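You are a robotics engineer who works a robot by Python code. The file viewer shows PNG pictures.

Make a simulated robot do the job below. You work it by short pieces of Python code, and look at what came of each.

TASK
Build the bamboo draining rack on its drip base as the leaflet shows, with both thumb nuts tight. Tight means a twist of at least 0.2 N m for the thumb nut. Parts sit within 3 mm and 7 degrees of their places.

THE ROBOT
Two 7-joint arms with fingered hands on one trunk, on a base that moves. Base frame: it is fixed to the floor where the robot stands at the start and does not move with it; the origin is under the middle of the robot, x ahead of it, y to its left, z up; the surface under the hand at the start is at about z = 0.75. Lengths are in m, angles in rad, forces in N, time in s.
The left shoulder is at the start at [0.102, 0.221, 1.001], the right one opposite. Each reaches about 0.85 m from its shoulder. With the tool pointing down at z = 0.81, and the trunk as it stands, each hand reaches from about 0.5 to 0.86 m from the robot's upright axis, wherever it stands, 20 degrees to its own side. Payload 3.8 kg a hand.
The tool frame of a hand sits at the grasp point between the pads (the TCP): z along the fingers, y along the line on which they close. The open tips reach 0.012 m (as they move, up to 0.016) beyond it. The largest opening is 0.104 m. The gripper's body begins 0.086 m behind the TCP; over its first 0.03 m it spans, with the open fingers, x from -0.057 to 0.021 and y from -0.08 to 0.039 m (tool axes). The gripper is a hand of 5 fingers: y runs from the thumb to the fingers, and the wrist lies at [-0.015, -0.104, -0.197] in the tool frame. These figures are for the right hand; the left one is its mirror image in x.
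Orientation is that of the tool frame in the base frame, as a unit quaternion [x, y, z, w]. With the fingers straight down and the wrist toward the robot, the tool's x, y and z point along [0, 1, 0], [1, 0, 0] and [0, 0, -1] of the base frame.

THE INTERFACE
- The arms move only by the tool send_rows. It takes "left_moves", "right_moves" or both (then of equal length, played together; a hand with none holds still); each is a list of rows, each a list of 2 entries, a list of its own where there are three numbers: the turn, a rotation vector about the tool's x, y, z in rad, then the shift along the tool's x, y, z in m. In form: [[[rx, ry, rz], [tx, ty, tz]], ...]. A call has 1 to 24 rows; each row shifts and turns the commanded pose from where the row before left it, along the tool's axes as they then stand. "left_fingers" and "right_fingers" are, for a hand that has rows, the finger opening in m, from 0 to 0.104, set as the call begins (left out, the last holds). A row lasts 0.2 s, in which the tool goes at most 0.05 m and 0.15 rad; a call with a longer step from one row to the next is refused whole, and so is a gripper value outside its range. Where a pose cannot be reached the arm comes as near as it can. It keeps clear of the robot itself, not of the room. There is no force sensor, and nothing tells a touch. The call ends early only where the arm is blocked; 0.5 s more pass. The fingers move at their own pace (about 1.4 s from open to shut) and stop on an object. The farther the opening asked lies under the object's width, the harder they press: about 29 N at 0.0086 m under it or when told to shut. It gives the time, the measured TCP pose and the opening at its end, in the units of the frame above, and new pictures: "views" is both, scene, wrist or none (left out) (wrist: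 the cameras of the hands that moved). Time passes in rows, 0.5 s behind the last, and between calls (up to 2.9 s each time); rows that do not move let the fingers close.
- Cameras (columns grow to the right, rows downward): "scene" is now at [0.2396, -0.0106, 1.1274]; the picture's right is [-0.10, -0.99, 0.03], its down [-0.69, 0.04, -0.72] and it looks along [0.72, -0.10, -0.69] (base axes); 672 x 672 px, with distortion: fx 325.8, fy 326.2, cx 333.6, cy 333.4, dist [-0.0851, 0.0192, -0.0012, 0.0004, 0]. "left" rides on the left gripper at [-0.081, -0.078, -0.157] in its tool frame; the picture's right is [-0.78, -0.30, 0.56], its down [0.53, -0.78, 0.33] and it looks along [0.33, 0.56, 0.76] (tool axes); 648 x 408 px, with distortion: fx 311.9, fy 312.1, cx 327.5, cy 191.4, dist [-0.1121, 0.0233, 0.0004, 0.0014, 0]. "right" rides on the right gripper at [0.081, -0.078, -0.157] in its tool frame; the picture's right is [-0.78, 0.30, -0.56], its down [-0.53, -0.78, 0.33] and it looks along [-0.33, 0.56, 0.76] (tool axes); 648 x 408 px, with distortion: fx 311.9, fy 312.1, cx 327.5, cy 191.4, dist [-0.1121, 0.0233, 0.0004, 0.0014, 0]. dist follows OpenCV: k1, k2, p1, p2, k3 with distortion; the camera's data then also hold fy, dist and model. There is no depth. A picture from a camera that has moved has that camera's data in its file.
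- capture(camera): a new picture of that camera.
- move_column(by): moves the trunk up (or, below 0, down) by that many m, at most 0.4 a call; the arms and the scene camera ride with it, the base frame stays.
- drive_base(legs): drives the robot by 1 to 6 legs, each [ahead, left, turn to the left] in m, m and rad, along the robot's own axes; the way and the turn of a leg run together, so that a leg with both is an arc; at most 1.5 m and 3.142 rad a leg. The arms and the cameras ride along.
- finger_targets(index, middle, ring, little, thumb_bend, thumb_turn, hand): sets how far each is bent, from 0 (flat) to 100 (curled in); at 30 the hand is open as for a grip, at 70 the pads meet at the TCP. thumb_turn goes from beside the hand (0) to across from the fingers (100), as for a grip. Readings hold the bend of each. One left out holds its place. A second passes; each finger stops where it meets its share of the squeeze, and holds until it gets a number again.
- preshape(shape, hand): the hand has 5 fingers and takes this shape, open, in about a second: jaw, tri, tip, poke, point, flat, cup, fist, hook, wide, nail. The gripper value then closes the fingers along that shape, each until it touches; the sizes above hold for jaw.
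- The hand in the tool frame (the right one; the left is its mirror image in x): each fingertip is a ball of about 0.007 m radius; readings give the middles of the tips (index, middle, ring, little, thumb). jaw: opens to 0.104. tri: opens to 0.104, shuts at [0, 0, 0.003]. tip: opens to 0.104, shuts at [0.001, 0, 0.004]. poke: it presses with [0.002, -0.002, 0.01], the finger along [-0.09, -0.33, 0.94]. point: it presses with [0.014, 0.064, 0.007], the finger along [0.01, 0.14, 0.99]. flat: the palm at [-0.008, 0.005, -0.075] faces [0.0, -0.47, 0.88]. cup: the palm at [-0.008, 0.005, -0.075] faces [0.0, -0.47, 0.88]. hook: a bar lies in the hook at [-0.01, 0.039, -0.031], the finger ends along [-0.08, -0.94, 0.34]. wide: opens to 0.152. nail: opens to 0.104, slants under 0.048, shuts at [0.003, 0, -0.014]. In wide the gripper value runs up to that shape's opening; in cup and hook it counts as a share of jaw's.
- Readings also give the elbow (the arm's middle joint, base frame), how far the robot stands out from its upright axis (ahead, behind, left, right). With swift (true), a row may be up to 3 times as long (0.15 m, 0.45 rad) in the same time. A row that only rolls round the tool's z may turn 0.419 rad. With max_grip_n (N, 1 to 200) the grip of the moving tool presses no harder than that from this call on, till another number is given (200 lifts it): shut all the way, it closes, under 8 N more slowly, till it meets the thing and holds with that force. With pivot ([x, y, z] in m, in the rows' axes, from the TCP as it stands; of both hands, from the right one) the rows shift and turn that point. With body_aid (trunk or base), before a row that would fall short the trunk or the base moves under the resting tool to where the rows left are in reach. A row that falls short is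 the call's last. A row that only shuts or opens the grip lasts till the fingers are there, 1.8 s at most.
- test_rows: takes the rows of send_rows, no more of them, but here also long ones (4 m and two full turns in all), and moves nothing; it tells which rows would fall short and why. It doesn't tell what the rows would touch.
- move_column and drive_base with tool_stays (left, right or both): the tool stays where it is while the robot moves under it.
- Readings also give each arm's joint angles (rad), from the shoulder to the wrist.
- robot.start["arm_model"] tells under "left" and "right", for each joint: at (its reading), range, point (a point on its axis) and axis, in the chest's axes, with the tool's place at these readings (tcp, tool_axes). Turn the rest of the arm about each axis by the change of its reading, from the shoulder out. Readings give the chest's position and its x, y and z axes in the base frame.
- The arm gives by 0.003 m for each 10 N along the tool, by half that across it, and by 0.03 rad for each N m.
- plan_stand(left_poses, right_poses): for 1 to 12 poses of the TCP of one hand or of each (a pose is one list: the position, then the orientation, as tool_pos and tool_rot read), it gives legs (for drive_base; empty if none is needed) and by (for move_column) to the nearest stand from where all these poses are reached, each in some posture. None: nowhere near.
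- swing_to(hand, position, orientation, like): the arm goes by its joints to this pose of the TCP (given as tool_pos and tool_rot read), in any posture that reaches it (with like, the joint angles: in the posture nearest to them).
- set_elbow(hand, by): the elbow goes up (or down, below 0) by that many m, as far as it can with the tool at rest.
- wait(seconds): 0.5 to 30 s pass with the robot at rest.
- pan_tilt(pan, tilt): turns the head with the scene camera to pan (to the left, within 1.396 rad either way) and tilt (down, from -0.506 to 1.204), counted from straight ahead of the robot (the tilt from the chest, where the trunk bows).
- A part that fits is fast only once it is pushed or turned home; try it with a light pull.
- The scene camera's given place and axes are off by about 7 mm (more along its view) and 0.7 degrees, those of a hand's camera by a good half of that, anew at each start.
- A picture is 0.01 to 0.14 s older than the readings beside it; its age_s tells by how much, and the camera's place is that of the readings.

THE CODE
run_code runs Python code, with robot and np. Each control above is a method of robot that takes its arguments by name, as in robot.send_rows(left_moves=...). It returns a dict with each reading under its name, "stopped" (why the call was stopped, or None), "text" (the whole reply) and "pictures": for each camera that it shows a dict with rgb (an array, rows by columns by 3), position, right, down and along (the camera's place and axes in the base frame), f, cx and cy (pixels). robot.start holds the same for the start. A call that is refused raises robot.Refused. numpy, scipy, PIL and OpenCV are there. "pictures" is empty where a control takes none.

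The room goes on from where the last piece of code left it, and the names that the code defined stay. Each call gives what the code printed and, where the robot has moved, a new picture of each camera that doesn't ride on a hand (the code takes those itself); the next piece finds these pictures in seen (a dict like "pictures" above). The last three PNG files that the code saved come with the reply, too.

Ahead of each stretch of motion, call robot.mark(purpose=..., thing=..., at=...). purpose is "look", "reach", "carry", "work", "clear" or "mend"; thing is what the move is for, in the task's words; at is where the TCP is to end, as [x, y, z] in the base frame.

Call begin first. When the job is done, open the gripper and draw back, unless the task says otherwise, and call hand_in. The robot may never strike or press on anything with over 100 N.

Request:
begin()

```text
The code runs in /workdir/runs/start0.
time: 0.0
left_tool_pos: [0.4628, 0.1878, 0.9819]
left_tool_rot: [0.707, 0.707, 0.0, -0.001]
left_grip_width: 0.1038
left_shape: jaw
left_bend: [30.0, 30.0, 30.0, 30.0, 30.0, 97.0]
left_fingertips: [[-0.0055, 0.0579, 0.0034], [0.0108, 0.0593, 0.0041], [0.0276, 0.0602, 0.0002], [0.0432, 0.0569, -0.019], [0.0002, -0.0588, 0.003]]
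left_joint angles: [1.576, 0.922, -0.56, 2.286, 1.243, -2.011, 1.007]
left_elbow: [0.2865, 0.4421, 0.9617]
right_tool_pos: [0.4633, -0.2693, 1.0729]
right_tool_rot: [0.707, 0.707, 0.0, 0.0]
right_grip_width: 0.1037
right_shape: jaw
right_bend: [30.0, 30.0, 30.0, 30.0, 30.0, 97.0]
right_fingertips: [[0.0063, 0.0583, 0.0032], [-0.011, 0.0593, 0.0034], [-0.0282, 0.0594, 0.0003], [-0.0434, 0.0571, -0.0187], [0.0, -0.06, 0.0018]]
right_joint angles: [0.408, 2.063, 0.6, 2.032, 1.932, -1.37, 0.698]
right_elbow: [0.1145, -0.4705, 1.157]
trunk travel left (down, up): [-0.1, 0.356]
robot x, y, heading: [-0.0, 0.0007, 0.0]
stands out: [0.54, 0.316, 0.521, 0.55]
chest position: [0.0642, -0.0003, 1.0134]
chest axes: [[0.9459, 0.0, -0.3245], [0.0, 1.0, 0.0], [0.3245, 0.0, 0.9459]]
head pan, tilt: [-0.106, 0.435]
at 0 s; pictures: scene
```

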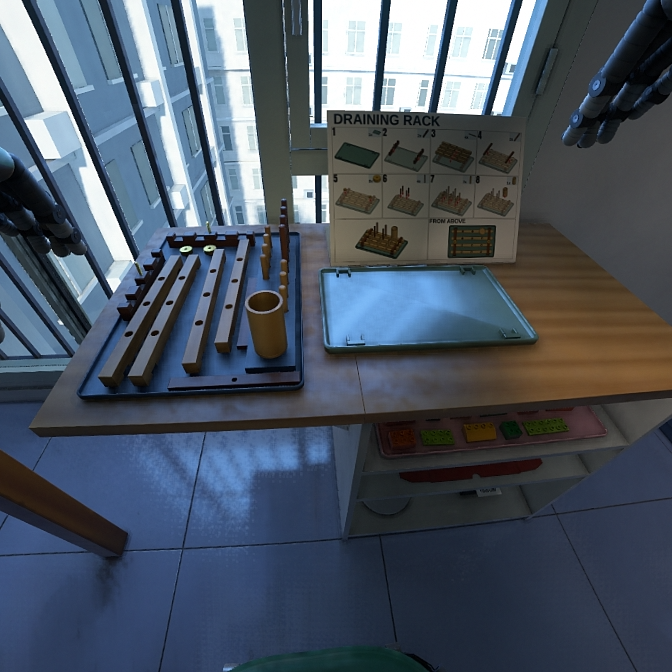

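```python
from PIL import Image
import cv2, os
print(robot.start.keys())
print(robot.start['arm_model'])
print(robot.start['pictures']['scene'].keys())
def save(p,name,crop=None,scale=1,gain=1.0,gamma=1.0):
    im=p['rgb'] if isinstance(p,dict) else p
    if crop: im=im[crop[1]:crop[3],crop[0]:crop[2]]
    if scale!=1: im=cv2.resize(im,None,fx=scale,fy=scale,interpolation=cv2.INTER_CUBIC)
    if gain!=1 or gamma!=1: im=(np.clip((im/255.)**gamma*gain,0,1)*255).astype(np.uint8)
    Image.fromarray(im).save(name)
s0=robot.start['pictures']['scene']
r=robot.capture(camera='scene'); print(r['text'])
s1=r['pictures']['scene']
print({k:v for k,v in s1.items() if k!='rgb'})
save(s1,'a.png',(320,100,540,270),5,gamma=0.8)
save(s1,'b.png',(70,190,320,410),4,gamma=0.7)
l=robot.capture(camera='left')['pictures']['left']; rr=robot.capture(camera='right')['pictures']['right']
save(np.vstack([l['rgb'],rr['rgb']]),'c.png',scale=1.5,gamma=0.8)
```

```text
dict_keys(['stopped', 'text', 'time', 'left_tool_pos', 'left_tool_rot', 'left_grip_width', 'left_shape', 'left_bend', 'left_fingertips', 'left_joint angles', 'left_elbow', 'right_tool_pos', 'right_tool_rot', 'right_grip_width', 'right_shape', 'right_bend', 'right_fingertips', 'right_joint angles', 'right_elbow', 'trunk travel left (down, up)', 'robot x, y, heading', 'stands out', 'chest position', 'chest axes', 'head pan, tilt', 'pictures', 'arm_model'])
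{'left': {'at': [1.57621, 0.92066, -0.56077, 2.28656, 1.24215, -2.0101, 1.00758], 'range': [[-1.15192, 2.96706], [-0.40143, 2.56563], [-2.56563, 2.56563], [0.03491, 2.51327], [-2.86234, 2.86234], [-2.00713, 2.00713], [-3.00197, 3.00197]], 'point': [[0.0396, 0.1521, 0.0002], [0.0396, 0.2211, 0.0002], [0.0927, 0.2909, 0.0005], [0.2288, 0.444, 0.0263], [0.2419, 0.3753, 0.1099], [0.2237, 0.2046, 0.2523], [0.2693, 0.2046, 0.2215]], 'axis': [[0.0, -1.0, 0.0], [-0.0056, 0.0, 1.0], [-0.6052, -0.796, -0.0034], [0.6771, -0.5126, -0.528], [0.0813, 0.7652, -0.6386], [-0.4737, -0.5341, -0.7003], [-0.8283, -0.0001, 0.5603]], 'slides': [False, False, False, False, False, False, False], 'tcp': [0.3865, 0.1896, 0.0996], 'tool_axes': [[-0.0002, 1.0, 0.0], [0.946, 0.0002, 0.3243], [0.3243, 0.0, -0.946]]}, 'right': {'at': [0.40858, 2.06298, 0.5997, 2.03139, 1.93208, -1.37061, 0.699], 'range': [[-1.15192, 2.96706], [-0.40143, 2.56563], [-2.56563, 2.56563], [0.03491, 2.51327], [-2.86234, 2.86234], [-2.00713, 2.00713], [-3.00197, 3.00197]], 'point': [[0.0396, -0.1521, 0.0002], [0.0396, -0.2211, 0.0002], [0.0232, -0.2983, 0.0382], [0.0013, -0.4706, 0.15], [0.0651, -0.4242, 0.2253], [0.1955, -0.2836, 0.3391], [0.2411, -0.2836, 0.3083]], 'axis': [[0.0, -1.0, 0.0], [-0.9176, 0.0, -0.3976], [-0.1879, -0.8813, 0.4335], [-0.8071, 0.3901, 0.4432], [0.5849, 0.6306, 0.5101], [0.3606, -0.7655, 0.5329], [0.8284, 0.0002, -0.5602]], 'slides': [False, False, False, False, False, False, False], 'tcp': [0.3583, -0.2685, 0.1864], 'tool_axes': [[-0.0002, 1.0, 0.0001], [0.9459, 0.0002, 0.3244], [0.3244, 0.0001, -0.9459]]}}
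dict_keys(['position', 'right', 'down', 'along', 'f', 'cx', 'cy', 'fy', 'dist', 'model', 'age_s', 'rgb'])
taken
{'position': array([ 0.2396, -0.0106,  1.1274]), 'right': array([-0.1003, -0.9944,  0.0344]), 'down': array([-0.6903,  0.0447, -0.7222]), 'along': array([ 0.7165, -0.0962, -0.6909]), 'f': 325.8, 'cx': 333.6, 'cy': 333.4, 'fy': 326.2, 'dist': array([-0.0851,  0.0192, -0.0012,  0.0004,  0.    ]), 'model': 'radial', 'age_s': 0.026}
at 0 s; pictures: a.png, b.png, c.png
```

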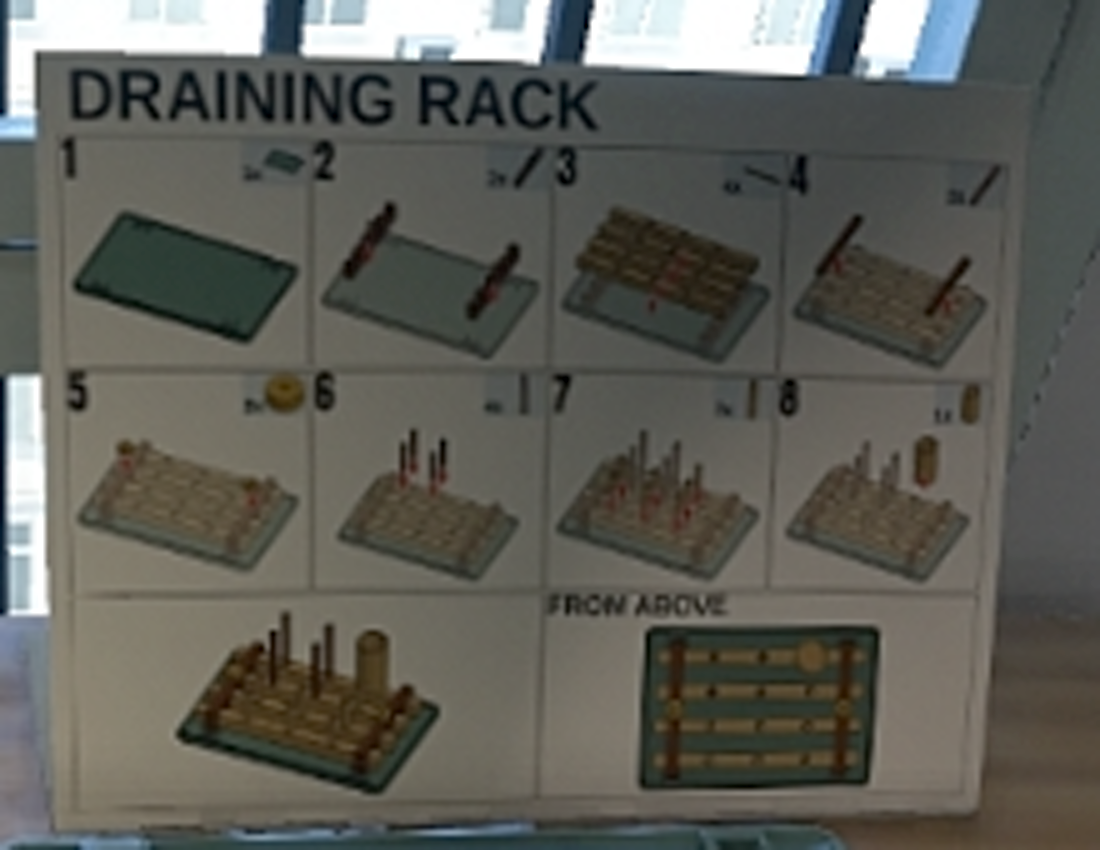

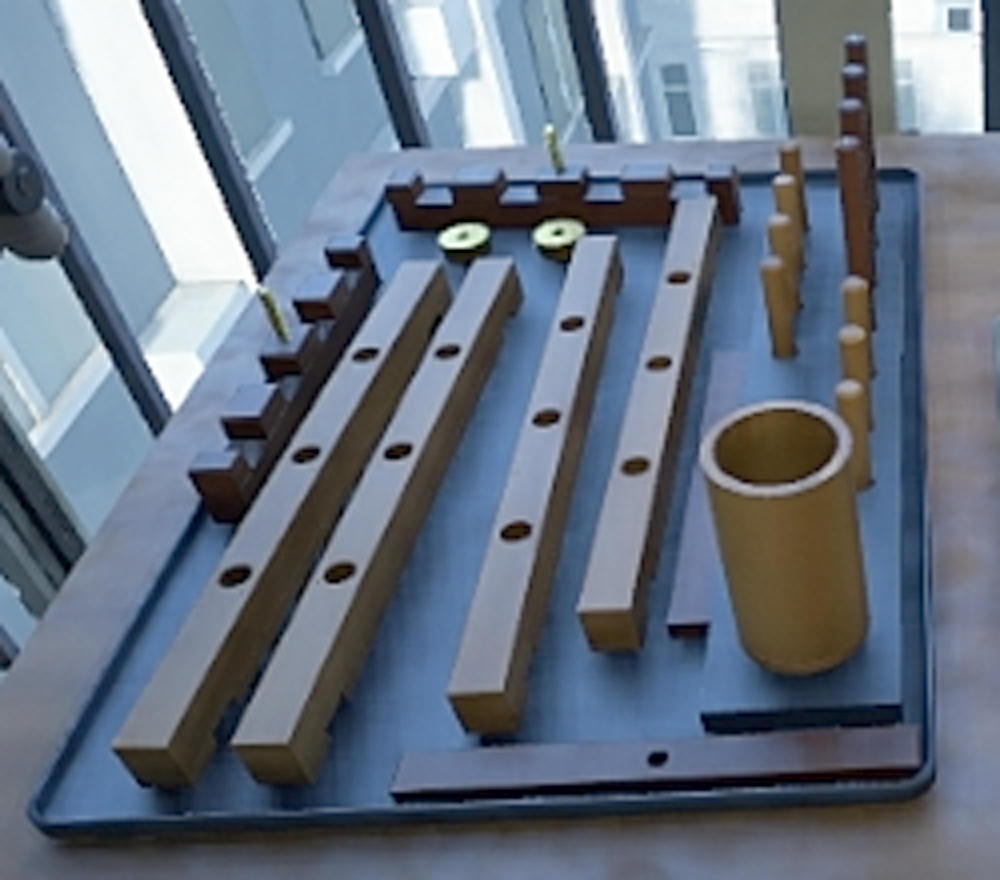

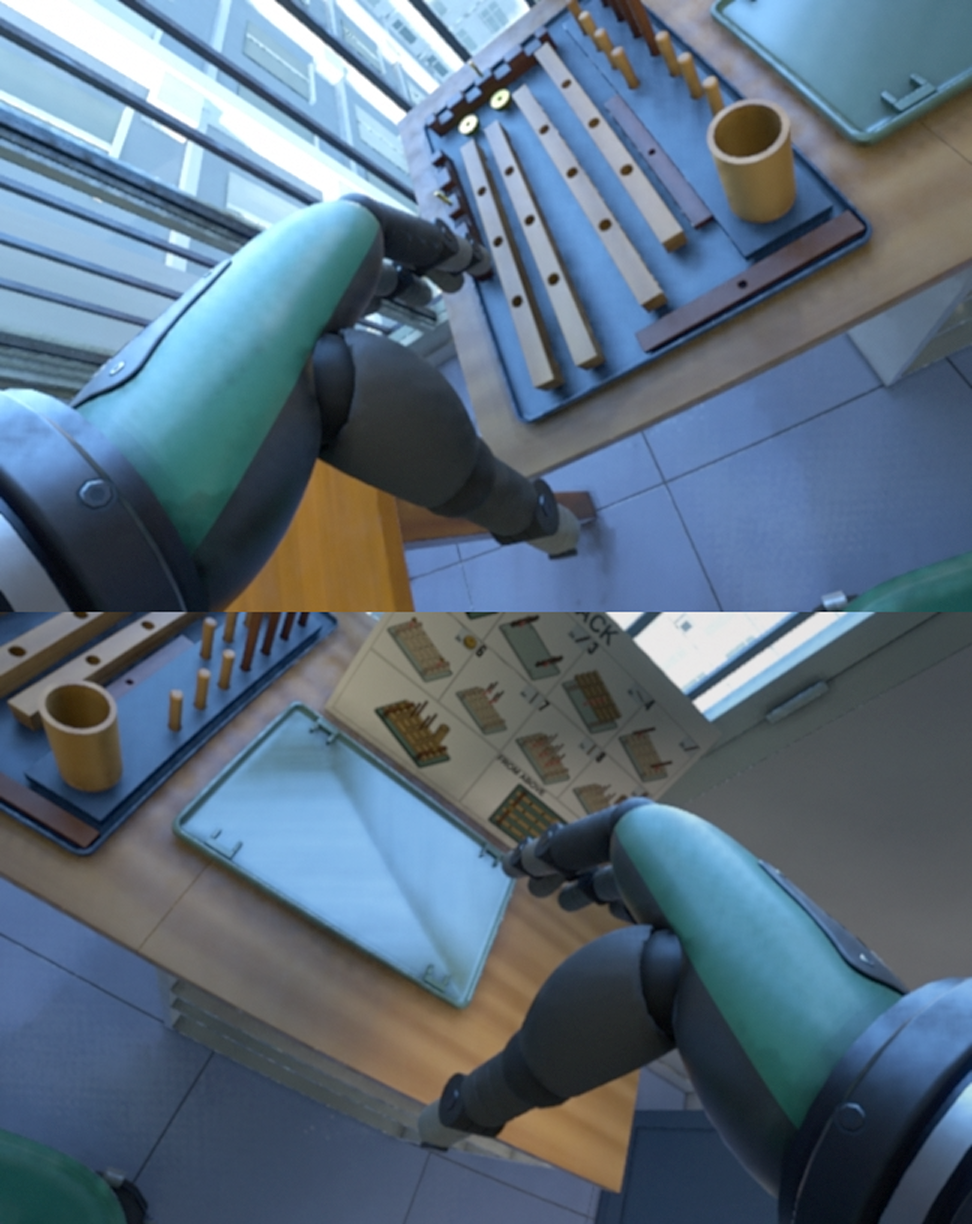

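```python
from scipy.spatial.transform import Rotation as Rot
np.set_printoptions(precision=4,suppress=True,linewidth=160)
def K(p): return np.array([[p['f'],0,p['cx']],[0,p.get('fy',p['f']),p['cy']],[0,0,1.]])
def Rc(p):
    M=np.array([p['right'],p['down'],p['along']]).T
    u,s,vt=np.linalg.svd(M); return u@vt
def ray(p,uv):
    uv=np.array(uv,float).reshape(-1,1,2)
    n=cv2.undistortPointsIter(uv,K(p),np.array(p['dist'],float),None,None,(cv2.TERM_CRITERIA_COUNT|cv2.TERM_CRITERIA_EPS,50,1e-10)).reshape(-1,2)
    d=np.c_[n,np.ones(len(n))]@Rc(p).T
    return d/np.linalg.norm(d,axis=1)[:,None]
def onz(p,uv,z):
    d=ray(p,uv); o=np.array(p['position']); t=(z-o[2])/d[:,2]
    r=o+d*t[:,None]
    return r[0] if np.ndim(uv)==1 else r
def proj(p,X):
    X=np.array(X,float); one=X.ndim==1
    c=(X.reshape(-1,3)-p['position'])@Rc(p)
    uv,_=cv2.projectPoints(c,np.zeros(3),np.zeros(3),K(p),np.array(p['dist'],float))
    uv=uv.reshape(-1,2); return uv[0] if one else uv
def tri(obs):
    A=np.zeros((3,3));b=np.zeros(3)
    for p,uv in obs:
        d=ray(p,uv)[0]; M=np.eye(3)-np.outer(d,d); A+=M; b+=M@p['position']
    X=np.linalg.solve(A,b)
    return X,[np.round(proj(p,X)-uv,1) for p,uv in obs]
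def zoom(p,name,crop,scale,gamma=0.8,gain=1.0,pts=None,step=10,lines=None):
    im=p['rgb'] if isinstance(p,dict) else p
    x0,y0,x1,y1=[int(v) for v in crop]
    x0=max(x0,0);y0=max(y0,0);x1=min(x1,im.shape[1]);y1=min(y1,im.shape[0])
    im=cv2.resize(im[y0:y1,x0:x1],None,fx=scale,fy=scale,interpolation=cv2.INTER_CUBIC)
    im=(np.clip((im/255.)**gamma*gain,0,1)*255).astype(np.uint8).copy()
    T=lambda u,v:(int(round((u-x0+0.5)*scale-0.5)),int(round((v-y0+0.5)*scale-0.5)))
    if step:
        for u in range((x0//step+1)*step,x1,step):
            a=T(u,y0)[0]; cv2.line(im,(a,0),(a,6),(255,255,0),1); 
            if step*scale>=35 or u%(2*step)==0: cv2.putText(im,str(u),(a-12,18),0,0.38,(255,255,0),1)
        for v in range((y0//step+1)*step,y1,step):
            a=T(x0,v)[1]; cv2.line(im,(0,a),(6,a),(255,255,0),1); cv2.putText(im,str(v),(8,a+4),0,0.38,(255,255,0),1)
    if pts is not None:
        for u,v in pts: 
            cv2.drawMarker(im,T(u,v),(255,0,0),cv2.MARKER_CROSS,9,1)
    if lines is not None:
        for ln in lines:
            for a,b in zip(ln[:-1],ln[1:]): cv2.line(im,T(*a),T(*b),(255,0,255),1,cv2.LINE_AA)
    if name: Image.fromarray(im).save(name)
    return im
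def ortho(p,name,xr,yr,z,res=0.0005,gamma=0.8,gain=1.0,pts=None,grid=0.02,lines=None):
    xs=np.arange(xr[1],xr[0],-res); ys=np.arange(yr[1],yr[0],-res)
    Y,X=np.meshgrid(ys,xs)
    P=np.stack([X,Y,np.full_like(X,z)],-1).reshape(-1,3)
    c=(P-p['position'])@Rc(p); zz=np.maximum(c[:,2],1e-3); x=c[:,0]/zz;y=c[:,1]/zz
    k1,k2,p1,p2,k3=p['dist']; r2=x*x+y*y; g=1+k1*r2+k2*r2*r2
    u=p['f']*(x*g+2*p1*x*y+p2*(r2+2*x*x))+p['cx']; v=p['fy']*(y*g+p1*(r2+2*y*y)+2*p2*x*y)+p['cy']
    im=cv2.remap(p['rgb'],u.reshape(X.shape).astype(np.float32),v.reshape(X.shape).astype(np.float32),cv2.INTER_CUBIC)
    im=(np.clip((im/255.)**gamma*gain,0,1)*255).astype(np.uint8).copy()
    T=lambda x,y:(int(round((yr[1]-y)/res)),int(round((xr[1]-x)/res)))
    if grid:
        for x in np.arange(np.ceil(xr[0]/grid)*grid,xr[1],grid):
            a=T(x,0)[1]; cv2.line(im,(0,a),(6,a),(255,255,0),1); cv2.putText(im,'%.3f'%x,(8,a+4),0,0.35,(255,255,0),1)
        for y in np.arange(np.ceil(yr[0]/grid)*grid,yr[1],grid):
            a=T(0,y)[0]; cv2.line(im,(a,0),(a,6),(255,255,0),1); cv2.putText(im,'%.3f'%y,(a-16,18),0,0.33,(255,255,0),1)
    if pts is not None:
        for q in pts: cv2.drawMarker(im,T(q[0],q[1]),(255,0,0),cv2.MARKER_CROSS,9,1)
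    if lines is not None:
        for ln in lines:
            for a,b in zip(ln[:-1],ln[1:]): cv2.line(im,T(*a[:2]),T(*b[:2]),(255,0,255),1,cv2.LINE_AA)
    if name: Image.fromarray(im).save(name)
    return im
def cap(c,n=1):
    ps=[robot.capture(camera=c)['pictures'][c] for i in range(n)]
    p=dict(ps[-1]); p['rgb']=np.mean([q['rgb'].astype(float) for q in ps],0).round().astype(np.uint8); return p
S0=cap('scene',4); L0=cap('left',4); R0=cap('right',4)
print(np.abs(S0['rgb'].astype(int)-s1['rgb']).mean())
for p in (L0,R0): print({k:v for k,v in p.items() if k!='rgb'})
ortho(S0,'a.png',(0.38,0.95),(-0.40,0.42),0.755,res=0.0007)
zoom(S0,'b.png',(320,100,540,270),5,gamma=0.7)
zoom(L0,'c.png',(270,0,600,290),3.5)
```

```text
0.6426098651266062
{'position': array([0.3857, 0.1082, 1.1391]), 'right': array([-0.2975, -0.7762, -0.5558]), 'down': array([-0.7774,  0.5349, -0.3309]), 'along': array([ 0.5542,  0.3337, -0.7626]), 'f': 311.9, 'cx': 327.5, 'cy': 191.4, 'fy': 312.1, 'dist': array([-0.1121,  0.0233,  0.0004,  0.0014,  0.    ]), 'model': 'radial', 'age_s': 0.041}
{'position': array([ 0.3859, -0.1877,  1.2309]), 'right': array([ 0.2968, -0.7757,  0.5569]), 'down': array([-0.7765, -0.5355, -0.3322]), 'along': array([ 0.5559, -0.3338, -0.7613]), 'f': 311.9, 'cx': 327.5, 'cy': 191.4, 'fy': 312.1, 'dist': array([-0.1121,  0.0233,  0.0004,  0.0014,  0.    ]), 'model': 'radial', 'age_s': 0.052}
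at 0 s; pictures: a.png, b.png, c.png
```

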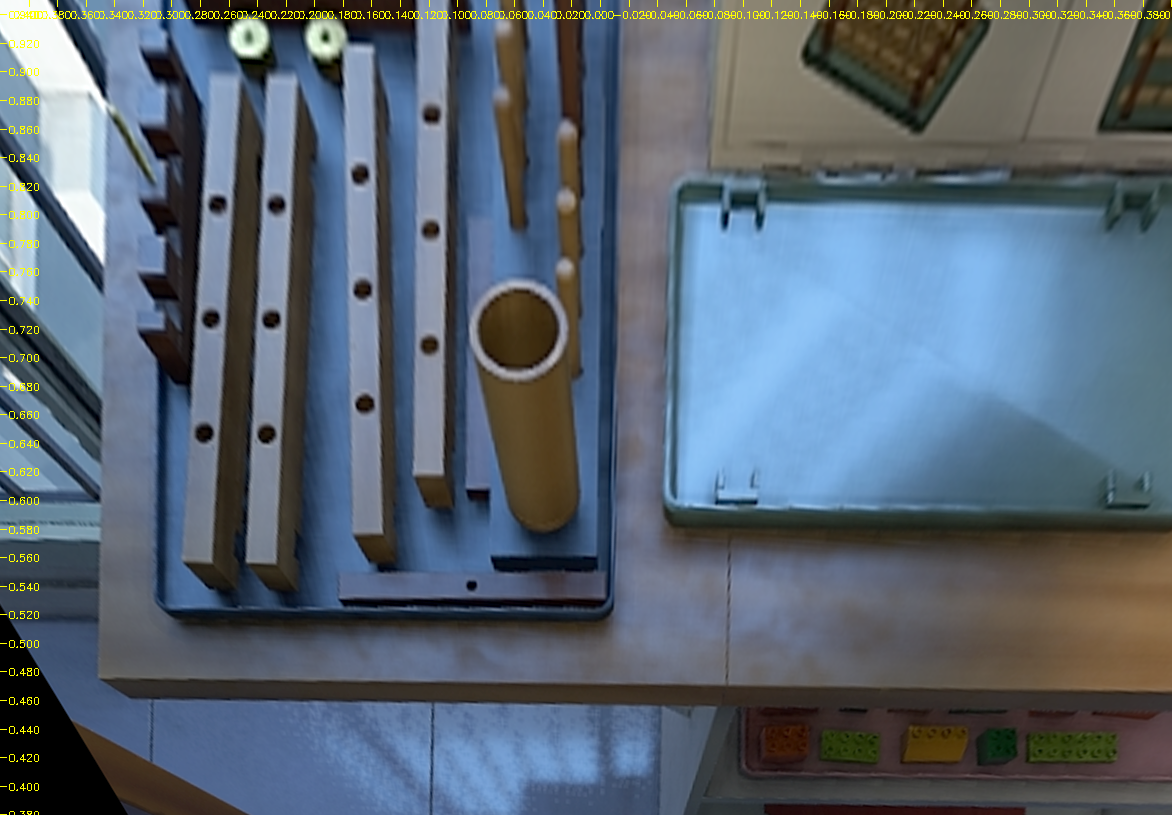

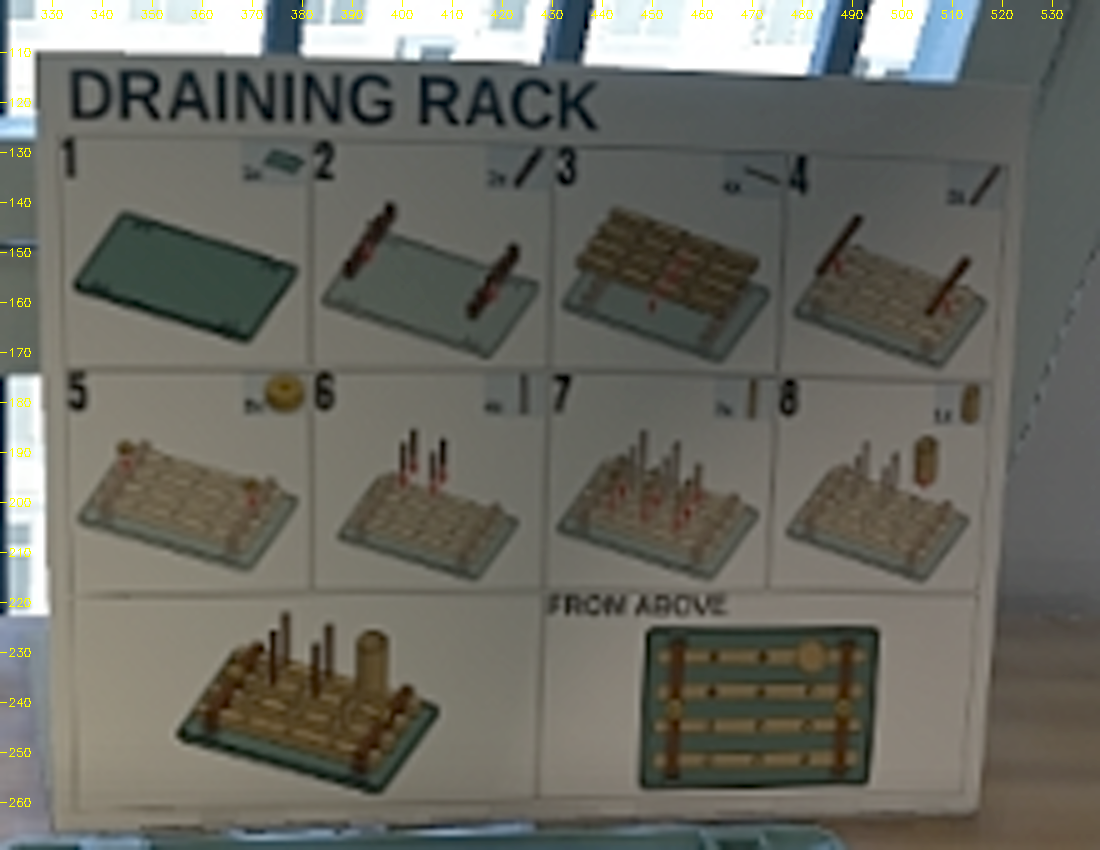

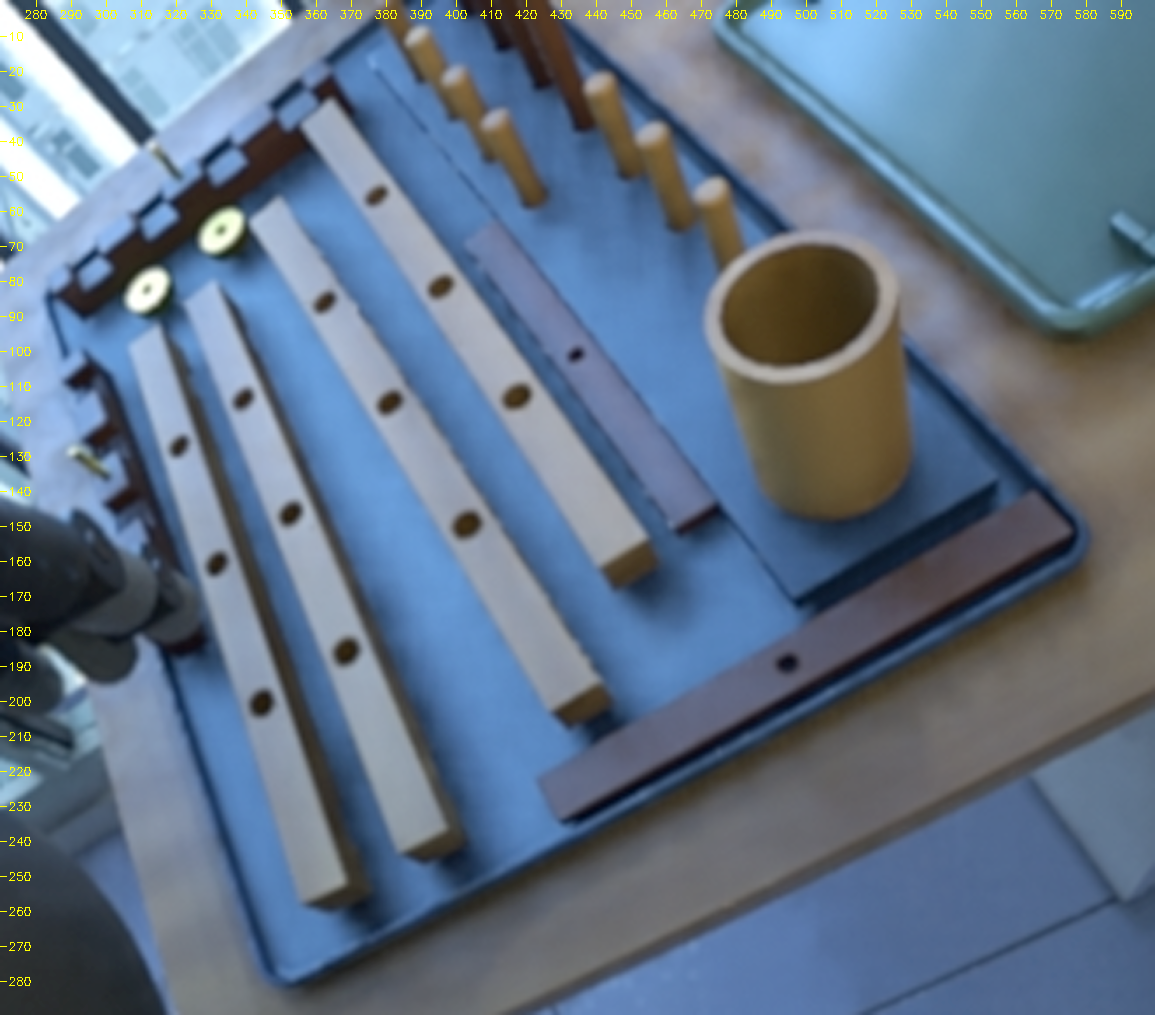

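```python
AM=robot.start['arm_model']
def rotv(a,t): return Rot.from_rotvec(np.array(a)*t).as_matrix()
def fk_chest(hand,q,full=False):
    m=AM[hand]; R=np.eye(3); t=np.zeros(3); P=[];A=[]
    for i in range(7):
        p=np.array(m['point'][i]); a=np.array(m['axis'][i]); a=a/np.linalg.norm(a)
        P.append(R@p+t); A.append(R@a)
        th=q[i]-m['at'][i]
        Kx=np.array([[0,-a[2],a[1]],[a[2],0,-a[0]],[-a[1],a[0],0]])
        Ri=np.eye(3)+np.sin(th)*Kx+(1-np.cos(th))*Kx@Kx
        t=R@(p-Ri@p)+t; R=R@Ri
    pos=R@np.array(m['tcp'])+t; Rt=R@np.array(m['tool_axes']).T
    return (pos,Rt,np.array(P),np.array(A)) if full else (pos,Rt)
def chest_of(r): return np.array(r['chest position']),np.array(r['chest axes']).T
def fk(hand,q,ch):
    p,R=fk_chest(hand,q); return ch[0]+ch[1]@p, ch[1]@R
def ik(hand,pos,R,ch,q0,it=80,margin=0.03,center=0.0):
    pc=ch[1].T@(np.array(pos)-ch[0]); Rcst=ch[1].T@R
    rng=np.array(AM[hand]['range']); lo=rng[:,0]+margin; hi=rng[:,1]-margin; mid=(lo+hi)/2
    q=np.clip(np.array(q0,float),lo,hi)
    for k in range(it):
        p,Rt,P,A=fk_chest(hand,q,True)
        e=np.r_[pc-p,0.3*Rot.from_matrix(Rcst@Rt.T).as_rotvec()]
        if np.linalg.norm(e)<2e-4 and (center==0 or k>it//2): break
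        J=np.vstack([np.cross(A,p-P).T,0.3*A.T])
        act=np.ones(7)
        for _ in range(3):
            Ja=J*act; Jp=Ja.T@np.linalg.inv(Ja@Ja.T+1e-4*np.eye(6)); dq=Jp@e
            if center and k<it//2: dq+=(np.eye(7)-Jp@Ja)@(act*center*-(((q-mid)/((hi-lo)/2))**5))
            bad=((q+dq<lo)&(q<=lo+1e-6))|((q+dq>hi)&(q>=hi-1e-6))
            if not (bad&(act>0)).any(): break
            act[bad]=0
        n=np.abs(dq).max()
        if n>0.3: dq*=0.3/n
        q=np.clip(q+dq,lo,hi)
    p,Rt,P,A=fk_chest(hand,q,True)
    err=np.linalg.norm(np.r_[pc-p,0.3*Rot.from_matrix(Rcst@Rt.T).as_rotvec()])
    return q,err,ch[0]+ch[1]@P[3]
RD=np.array([[0,1,0],[1,0,0],[0,0,-1.]]).T
def Ry(yaw,tilt=0,roll=0):
    # yaw (deg) about base z; tilt (deg) about tool x (positive: fingers point forward/outward); roll about tool y
    return rotv([0,0,1],np.radians(yaw))@RD@rotv([1,0,0],np.radians(-tilt))@rotv([0,1,0],np.radians(roll))
ch0=chest_of(robot.start)
for h in ('left','right'):
    print(fk(h,robot.start[h+'_joint angles'],ch0))
print(Ry(0,20))
print('leg',onz(S0,(122,545),0),'shelf corner',onz(S0,(343,540),0),onz(S0,(533,516),0))
print('left table',onz(L0,(270,352),0.75),onz(L0,(210,305),0.75),onz(L0,(392,338),0.0))
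zoom(R0,'a.png',(0,0,360,280),3.2)
zoom(S0,'b.png',(310,255,545,360),5)
zoom(R0,'c.png',(210,0,490,160),4,gamma=0.7)
```

```text
(array([0.462 , 0.19  , 0.9822]), array([[-0.0015,  1.0001, -0.0012],
       [ 1.    ,  0.0015,  0.0006],
       [ 0.0006, -0.0012, -1.0001]]))
(array([ 0.4636, -0.2686,  1.0732]), array([[-0.0017,  1.    , -0.0001],
       [ 1.    ,  0.0018, -0.0007],
       [-0.0006, -0.0001, -1.    ]]))
[[ 0.      0.9397  0.342 ]
 [ 1.      0.      0.    ]
 [ 0.      0.342  -0.9397]]
leg [0.5227 0.5702 0.    ] shelf corner [ 0.4916 -0.104   0.    ] [ 0.4882 -0.7437  0.    ]
left table [0.4779 0.4666 0.75  ] [0.605  0.5939 0.75  ] [0.5118 0.576  0.    ]
at 0 s; pictures: a.png, b.png, c.png
```

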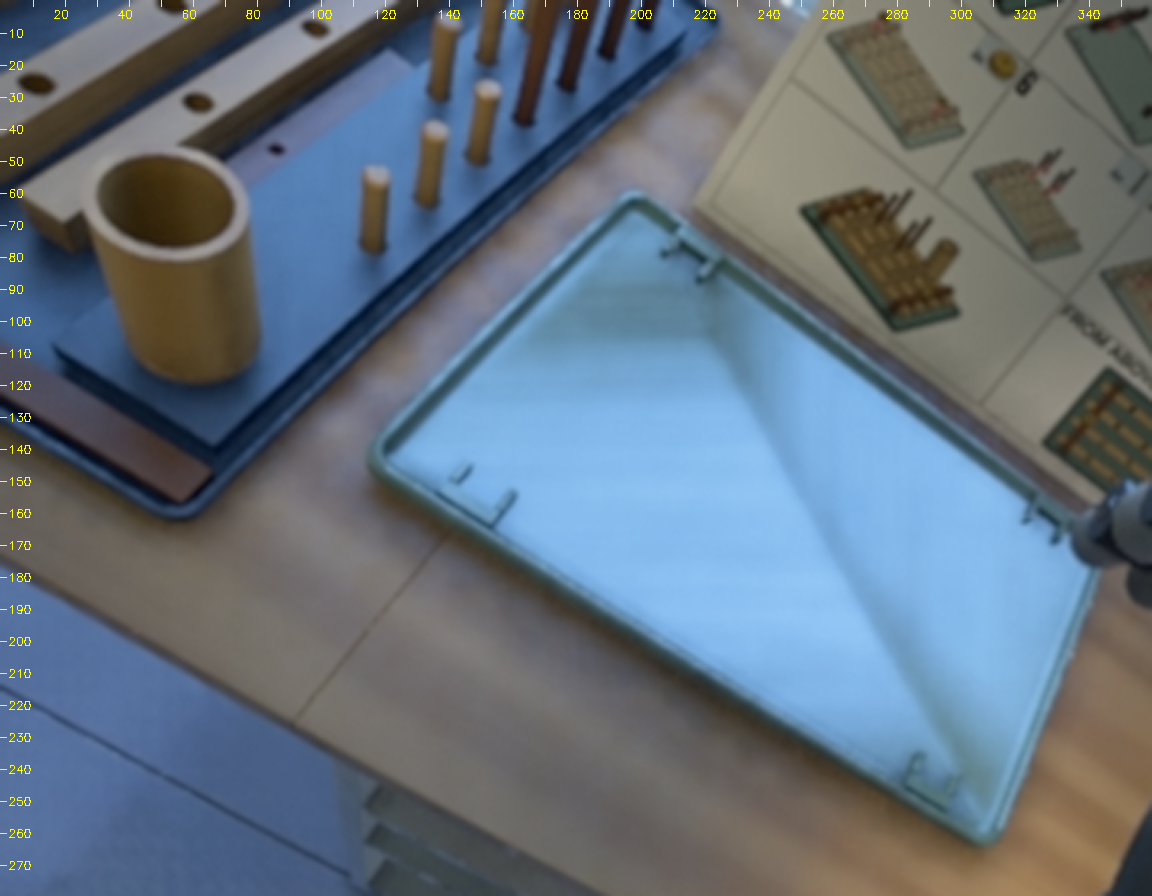

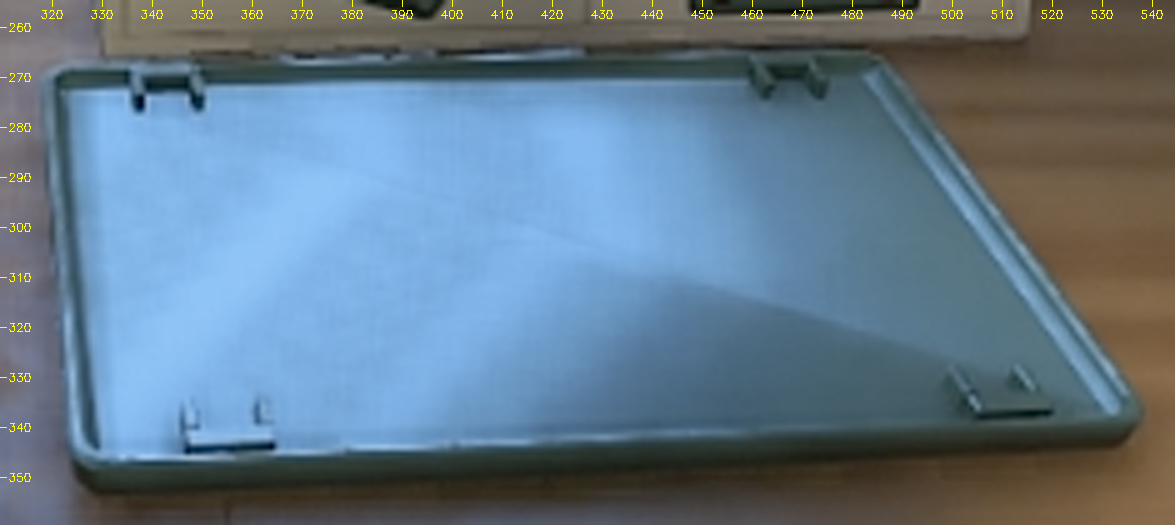

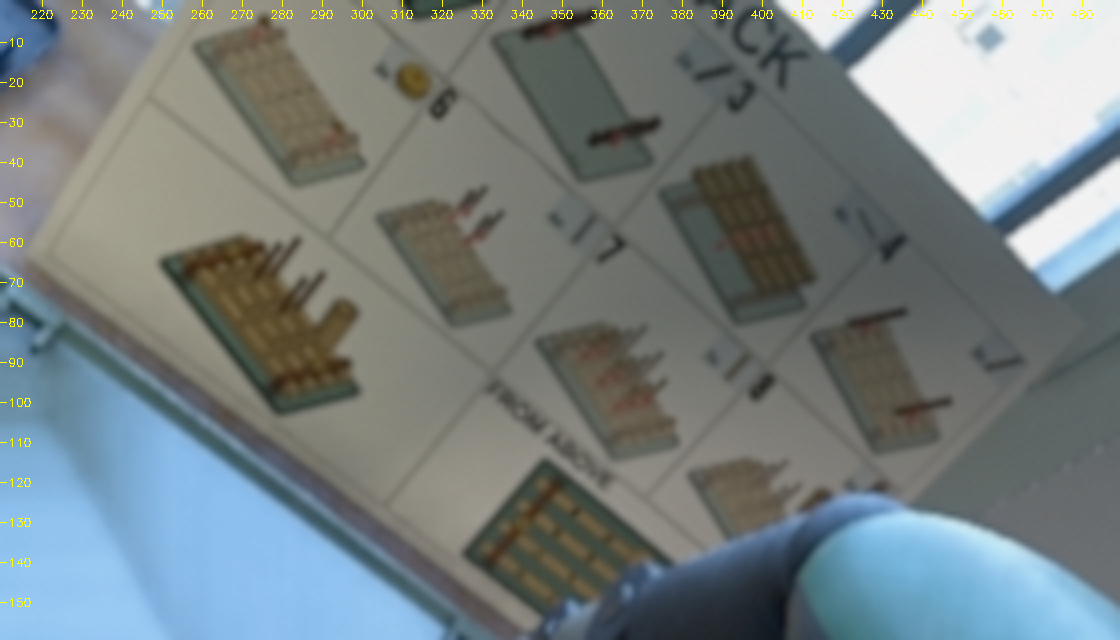

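```python
import time
qL0=np.array(robot.start['left_joint angles']); qR0=np.array(robot.start['right_joint angles'])
def yawrange(hand,pos,ch,yaws=range(-180,181,15),tilt=0):
    s=''; 
    seeds=[qL0 if hand=='left' else qR0]
    # mirror seeds
    seeds.append(np.array([1.5,0.9,-0.5,2.0,1.2,-1.5,1.0]))
    q=None
    for y in yaws:
        ok=False
        for sd in ([q] if q is not None else [])+seeds:
            qq,e,el=ik(hand,pos,Ry(y,tilt),ch,sd,it=40)
            if e<1e-3 and el[2]>0.83: ok=True;q=qq;break
        s+=('#' if ok else '.') if y!=0 else ('0' if ok else 'o')
    return s
spots={'railA':(0.77,0.29,0.775),'railB':(0.93,0.19,0.775),'nut':(0.89,0.23,0.765),'slat1':(0.70,0.26,0.77),'slat4':(0.76,0.11,0.77),'C2':(0.54,0.09,0.76),'pegfar':(0.92,0.02,0.85),'cup':(0.6,0.04,0.85),
 'railL':(0.70,-0.09,0.79),'railR':(0.70,-0.365,0.79),'slatF':(0.63,-0.23,0.79),'slatB':(0.78,-0.23,0.79),'cupP':(0.78,-0.31,0.88)}
t=time.time()
for b in [(0.1,-0.05),(0.17,-0.05)]:
    ch=(ch0[0]+np.array([b[0],b[1],0]),ch0[1]); print(b)
    for k,v in spots.items():
        print('%8s'%k,yawrange('left',v,ch),' ',yawrange('right',v,ch))
print(time.time()-t)
```

```text
(0.1, -0.05)
   railA .......#####0########....   ............o............
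   railB ............o............   ............o............
     nut ..........##0###.........   ............o............
   slat1 .###########0##########..   ............o............
   slat4 .....#######0########....   ...........#0#####.......
      C2 ###########.o.######....#   ........####0############
  pegfar ............o............   ............o............
     cup ############0########...#   ......######0############
   railL ...#########0######......   ....########0##########..
   railR ............o............   ..##########0###########.
   slatF ...#########0##..........   ....########0############
   slatB ........####0............   .....#######0#######.....
    cupP ............o............   .....#######0######......
(0.17, -0.05)
   railA ..##########0###########.   ............o............
   railB .........###0#####.......   ............o............
     nut ........####0######......   ............o............
   slat1 ############0#########..#   ............o...#........
   slat4 ############0#########..#   ..........##0#######.....
      C2 ########....o...#.#.....#   ........####0############
  pegfar ........####0###.........   ............0###.........
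     cup ###########.o########...#   ......######0############
   railL ############0#######....#   ....########0############
   railR ........#...o............   ##.#########0############
   slatF .###########0##..........   ####.#######o############
   slatB ......######0#...........   ...#########0############
    cupP ........###.o............   ...#########0#########...
29.308053731918335
at 0 s; pictures: none, as the robot has not moved
```

```python
def quat(R): return Rot.from_matrix(R).as_quat().tolist()
poses={'railA':((0.77,0.29,0.78),-90),'railR':((0.70,-0.365,0.785),-90),'railRup':((0.70,-0.365,0.88),-90),'railB':((0.93,0.19,0.78),0),'railL':((0.70,-0.09,0.785),-90),
'slat1':((0.70,0.26,0.77),-90),'slatF':((0.63,-0.23,0.79),0),'slatB':((0.78,-0.23,0.79),0),'C2':((0.54,0.09,0.76),0),'nutR':((0.70,-0.365,0.81),-20),'nutR2':((0.70,-0.365,0.81),-130),'cupP':((0.78,-0.31,0.88),-45),'pegfar':((0.92,0.02,0.85),-20)}
def chest_at(bx,by,hd,ch=ch0):
    Rz=rotv([0,0,1],hd); return (np.array([bx,by,0])+Rz@ch[0],Rz@ch[1])
rngL=np.array(AM['left']['range'])
for b in [(0.17,-0.15,0),(0.17,-0.22,0),(0.14,-0.2,0),(0.14,-0.12,-0.25),(0.14,-0.06,-0.4)]:
    ch=chest_at(*b); print(b)
    for k,(p,y) in poses.items():
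        q,e,el=ik('left',p,Ry(y),ch,qL0,it=60,center=0.2)
        print('  %8s'%k,np.round(q,2),'err %.3f'%e,np.round(el,2))
r=robot.plan_stand(left_poses=[list(p)+quat(Ry(y)) for k,(p,y) in poses.items() if k not in('C2',)]); print(r['text'])
r=robot.plan_stand(left_poses=[list(p)+quat(Ry(y)) for k,(p,y) in poses.items() if k not in('railRup',)]); print(r['text'])
```

```text
(0.17, -0.15, 0)
     railA [ 1.62  0.85 -0.93  0.64  1.75 -1.82 -1.75] err 0.000 [0.48 0.27 0.96]
     railR [ 1.65 -0.07 -1.27  1.14  1.48 -1.16 -0.47] err 0.000 [0.55 0.02 0.94]
   railRup [ 1.84 -0.09 -1.22  1.11  1.61 -1.26 -0.42] err 0.000 [0.56 0.02 0.99]
     railB [ 1.49  0.67 -0.83  1.02  0.93 -1.15  0.18] err 0.000 [0.5  0.23 0.92]
     railL [ 1.39  0.7  -0.98  1.73  1.63 -1.36 -0.68] err 0.000 [0.49 0.24 0.9 ]
     slat1 [ 1.22  1.16 -0.71  1.28  1.92 -1.68 -1.5 ] err 0.000 [0.39 0.33 0.93]
     slatF [ 1.97  0.24 -1.66  2.01  0.97 -1.61  1.79] err 0.000 [0.56 0.11 1.02]
     slatB [ 1.75  0.18 -1.44  1.5   0.79 -1.49  1.3 ] err 0.000 [0.56 0.09 0.96]
        C2 [ 0.38  1.68 -0.24  2.48  1.05 -1.04  1.05] err 0.073 [0.3  0.36 1.03]
      nutR [ 1.84 -0.11 -1.49  1.41  0.9  -1.39  1.19] err 0.000 [0.56 0.01 0.98]
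     nutR2 [ 1.91 -0.37 -1.57  0.48  2.22 -1.48 -1.45] err 0.007 [ 0.53 -0.06  1.  ]
      cupP [ 1.85  0.04 -1.26  1.24  1.18 -1.24  0.39] err 0.000 [0.56 0.05 0.99]
    pegfar [ 1.66  0.5  -0.96  1.12  1.07 -1.26  0.13] err 0.000 [0.54 0.19 0.95]
(0.17, -0.22, 0)
     railA [ 1.78  0.71 -0.67  0.17  1.29 -1.93 -2.07] err 0.023 [0.51 0.18 1.  ]
     railR [ 1.57  0.15 -1.2   1.39  1.46 -1.22 -0.46] err 0.000 [0.55 0.02 0.92]
   railRup [ 1.77  0.13 -1.17  1.36  1.6  -1.32 -0.4 ] err 0.000 [0.56 0.01 0.97]
     railB [ 1.52  0.69 -0.75  0.84  0.98 -1.12 -0.04] err 0.000 [0.5  0.17 0.93]
     railL [ 1.33  0.85 -0.89  1.75  1.71 -1.4  -0.82] err 0.000 [0.46 0.2  0.9 ]
     slat1 [ 1.38  1.14 -0.85  0.99  1.9  -1.79 -1.72] err 0.000 [0.4  0.26 0.95]
     slatF [ 1.9   0.5  -1.62  2.21  0.91 -1.63  1.71] err 0.000 [0.54 0.11 1.  ]
     slatB [ 1.7   0.39 -1.38  1.68  0.78 -1.49  1.24] err 0.000 [0.55 0.09 0.95]
        C2 [ 0.8   2.11 -0.84  2.48  1.17 -0.53  0.89] err 0.050 [0.23 0.26 1.13]
      nutR [ 1.8   0.13 -1.46  1.67  0.89 -1.43  1.19] err 0.000 [0.56 0.01 0.98]
     nutR2 [ 1.74 -0.09 -1.24  0.88  1.85 -1.57 -1.3 ] err 0.000 [ 0.56 -0.05  0.97]
      cupP [ 1.79  0.25 -1.2   1.44  1.19 -1.28  0.35] err 0.000 [0.56 0.05 0.98]
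    pegfar [ 1.63  0.6  -0.89  1.09  1.12 -1.26 -0.02] err 0.000 [0.52 0.15 0.95]
(0.14, -0.2, 0)
     railA [ 1.66  0.75 -0.61  0.42  1.33 -1.94 -1.9 ] err 0.041 [0.47 0.21 0.97]
     railR [ 1.62  0.04 -1.2   1.16  1.5  -1.21 -0.57] err 0.000 [0.53 0.   0.93]
   railRup [ 1.8   0.02 -1.17  1.13  1.62 -1.32 -0.51] err 0.000 [ 0.53 -0.    0.98]
     railB [ 1.64  0.52 -0.76  0.55  0.95 -1.06 -0.12] err 0.000 [0.5  0.15 0.95]
     railL [ 1.4   0.74 -0.94  1.61  1.69 -1.41 -0.84] err 0.000 [0.45 0.2  0.9 ]
     slat1 [ 1.46  1.03 -0.87  0.88  1.84 -1.79 -1.71] err 0.000 [0.4  0.26 0.95]
     slatF [ 1.87  0.42 -1.59  2.07  0.89 -1.61  1.64] err 0.000 [0.52 0.11 0.99]
     slatB [ 1.7   0.29 -1.36  1.5   0.77 -1.45  1.17] err 0.000 [0.53 0.08 0.95]
        C2 [ 0.67  1.97 -0.63  2.48  1.05 -0.71  1.06] err 0.036 [0.23 0.3  1.1 ]
      nutR [ 1.79  0.04 -1.44  1.49  0.88 -1.38  1.1 ] err 0.000 [0.53 0.   0.97]
     nutR2 [ 1.88 -0.37 -1.37  0.31  2.01 -1.62 -1.57] err 0.001 [ 0.5  -0.11  1.  ]
      cupP [ 1.81  0.13 -1.2   1.23  1.19 -1.25  0.26] err 0.000 [0.53 0.03 0.98]
    pegfar [ 1.7   0.45 -0.9   0.85  1.09 -1.23 -0.09] err 0.000 [0.51 0.13 0.97]
(0.14, -0.12, -0.25)
     railA [ 1.41  1.23 -0.85  0.84  1.93 -1.75 -1.69] err 0.000 [0.47 0.3  0.96]
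     railR [ 1.58  0.2  -1.14  1.26  1.39 -1.2  -0.39] err 0.000 [0.57 0.03 0.92]
   railRup [ 1.76  0.18 -1.12  1.23  1.5  -1.31 -0.34] err 0.000 [0.58 0.02 0.97]
     railB [ 1.3   0.98 -0.66  1.17  0.96 -1.16  0.25] err 0.000 [0.51 0.26 0.92]
     railL [ 1.22  0.96 -0.78  1.83  1.64 -1.33 -0.64] err 0.000 [0.5  0.25 0.9 ]
     slat1 [ 1.27  1.6  -1.06  1.38  2.26 -1.46 -1.61] err 0.000 [0.39 0.35 1.  ]
     slatF [ 1.94  0.49 -1.65  2.08  0.95 -1.67  1.83] err 0.000 [0.58 0.11 1.01]
     slatB [ 1.7   0.45 -1.36  1.59  0.76 -1.55  1.33] err 0.000 [0.58 0.1  0.95]
        C2 [ 0.61  2.16 -0.66  2.48  1.15 -0.62  1.23] err 0.090 [0.34 0.32 1.15]
      nutR [ 1.79  0.15 -1.43  1.49  0.84 -1.46  1.23] err 0.000 [0.58 0.01 0.97]
     nutR2 [ 1.76 -0.08 -1.13  0.65  1.75 -1.56 -1.31] err 0.000 [ 0.56 -0.05  0.97]
      cupP [ 1.78  0.31 -1.17  1.35  1.1  -1.31  0.44] err 0.000 [0.59 0.06 0.98]
    pegfar [ 1.55  0.81 -0.85  1.26  1.06 -1.29  0.19] err 0.000 [0.55 0.21 0.94]
(0.14, -0.06, -0.4)
     railA [ 1.36  1.58 -1.11  1.18  2.25 -1.52 -1.62] err 0.000 [0.46 0.36 1.  ]
     railR [ 1.57  0.25 -1.11  1.25  1.33 -1.19 -0.32] err 0.000 [0.59 0.04 0.92]
   railRup [ 1.75  0.23 -1.09  1.22  1.44 -1.3  -0.27] err 0.000 [0.6  0.03 0.97]
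     railB [ 1.09  1.2  -0.55  1.38  0.99 -1.15  0.45] err 0.000 [0.52 0.31 0.93]
     railL [ 1.12  1.06 -0.69  1.92  1.6  -1.27 -0.52] err 0.000 [0.53 0.28 0.9 ]
     slat1 [ 1.61  1.84 -1.45  1.6   2.3  -1.34 -1.54] err 0.000 [0.39 0.39 1.02]
     slatF [ 1.99  0.49 -1.69  2.03  1.   -1.7   1.92] err 0.000 [0.61 0.1  1.02]
     slatB [ 1.71  0.5  -1.37  1.59  0.76 -1.59  1.41] err 0.000 [0.61 0.11 0.96]
        C2 [ 0.47  2.14 -0.49  2.48  1.18 -0.79  1.42] err 0.116 [0.42 0.33 1.15]
      nutR [ 1.79  0.18 -1.41  1.43  0.82 -1.49  1.27] err 0.000 [0.6  0.01 0.97]
     nutR2 [ 1.75 -0.02 -1.08  0.63  1.7  -1.53 -1.26] err 0.000 [ 0.57 -0.04  0.97]
      cupP [ 1.77  0.37 -1.16  1.35  1.05 -1.34  0.52] err 0.000 [0.61 0.07 0.98]
    pegfar [ 1.47  0.97 -0.8   1.41  1.04 -1.31  0.33] err 0.000 [0.57 0.25 0.94]
legs: [[0.15, -0.075, 0.0], [0.0, 0.0, -0.524]]
by: -0.1
legs: [[0.225, 0.15, 0.0], [0.0, 0.0, -1.571]]
by: 0.2
at 0 s; pictures: scene
```

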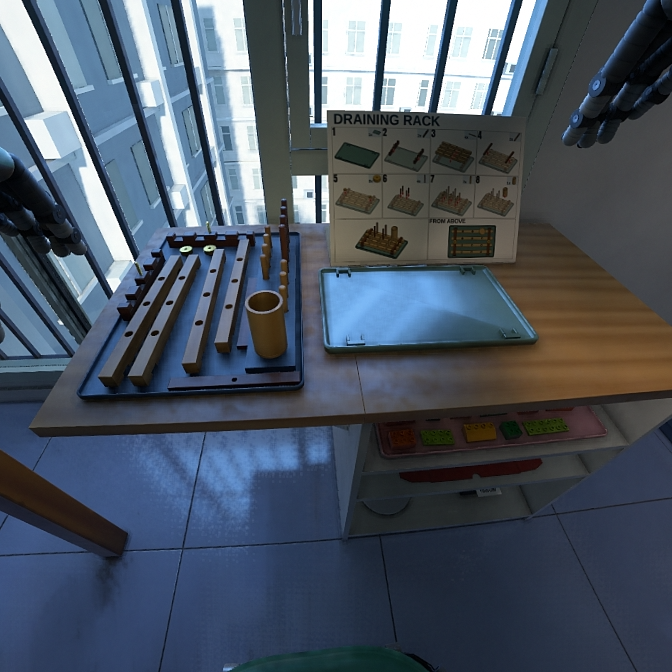

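```python
VIEWS=[]   # (camera, picture, readings)
def keep(c,r,n=3):
    p=cap(c,n); p['cam']=c; p['r']={k:v for k,v in r.items() if k not in('pictures','text')}; VIEWS.append(p); return p
for c,p in (('scene',S0),('left',L0),('right',R0)):
    p['cam']=c; p['r']={k:v for k,v in robot.start.items() if k not in('pictures','text')}; VIEWS.append(p)
robot.mark(purpose='reach',thing='cross rail',at=[0.77,0.29,0.78])
r=robot.move_column(by=0.1); print(r['text'])
S1=keep('scene',r); L1=keep('left',r); R1=keep('right',r)
print({k:v for k,v in S1.items() if k not in('rgb','r')})
ch1=chest_of(r)
```

```text
time: 1.8
left_tool_pos: [0.4643, 0.1896, 1.0813]
left_tool_rot: [0.707, 0.708, -0.001, -0.001]
left_grip_width: 0.1038
left_shape: jaw
left_bend: [30.0, 30.0, 30.0, 30.0, 30.0, 97.0]
left_fingertips: [[-0.0055, 0.0579, 0.0034], [0.0108, 0.0593, 0.0041], [0.0276, 0.0602, 0.0002], [0.0432, 0.0569, -0.019], [0.0002, -0.0588, 0.003]]
left_joint angles: [1.309, 0.822, -0.538, 2.185, 1.061, -1.99, 0.887]
left_elbow: [0.2632, 0.4256, 1.0572]
right_tool_pos: [0.4652, -0.2687, 1.1724]
right_tool_rot: [0.707, 0.707, -0.002, -0.002]
right_grip_width: 0.1037
right_shape: jaw
right_bend: [30.0, 30.0, 30.0, 30.0, 30.0, 97.0]
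right_fingertips: [[0.0063, 0.0583, 0.0032], [-0.011, 0.0593, 0.0034], [-0.0282, 0.0594, 0.0003], [-0.0434, 0.0571, -0.0187], [0.0, -0.06, 0.0018]]
right_joint angles: [0.143, 2.162, 0.552, 1.955, 1.934, -1.225, 0.667]
right_elbow: [0.0893, -0.4559, 1.2947]
trunk travel left (down, up): [-0.2, 0.256]
robot x, y, heading: [-0.0, 0.0007, 0.0]
stands out: [0.541, 0.316, 0.503, 0.535]
chest position: [0.0215, -0.0003, 1.1267]
chest axes: [[0.985, 0.0, -0.1725], [0.0, 1.0, 0.0001], [0.1725, -0.0001, 0.985]]
head pan, tilt: [-0.106, 0.435]
{'position': array([ 0.176 , -0.0107,  1.2658]), 'right': array([-0.1045, -0.9944,  0.0182]), 'down': array([-0.5688,  0.0447, -0.8213]), 'along': array([ 0.8158, -0.0962, -0.5702]), 'f': 325.8, 'cx': 333.6, 'cy': 333.4, 'fy': 326.2, 'dist': array([-0.0851,  0.0192, -0.0012,  0.0004,  0.    ]), 'model': 'radial', 'age_s': 0.021, 'cam': 'scene'}
at 2 s; pictures: scene
```

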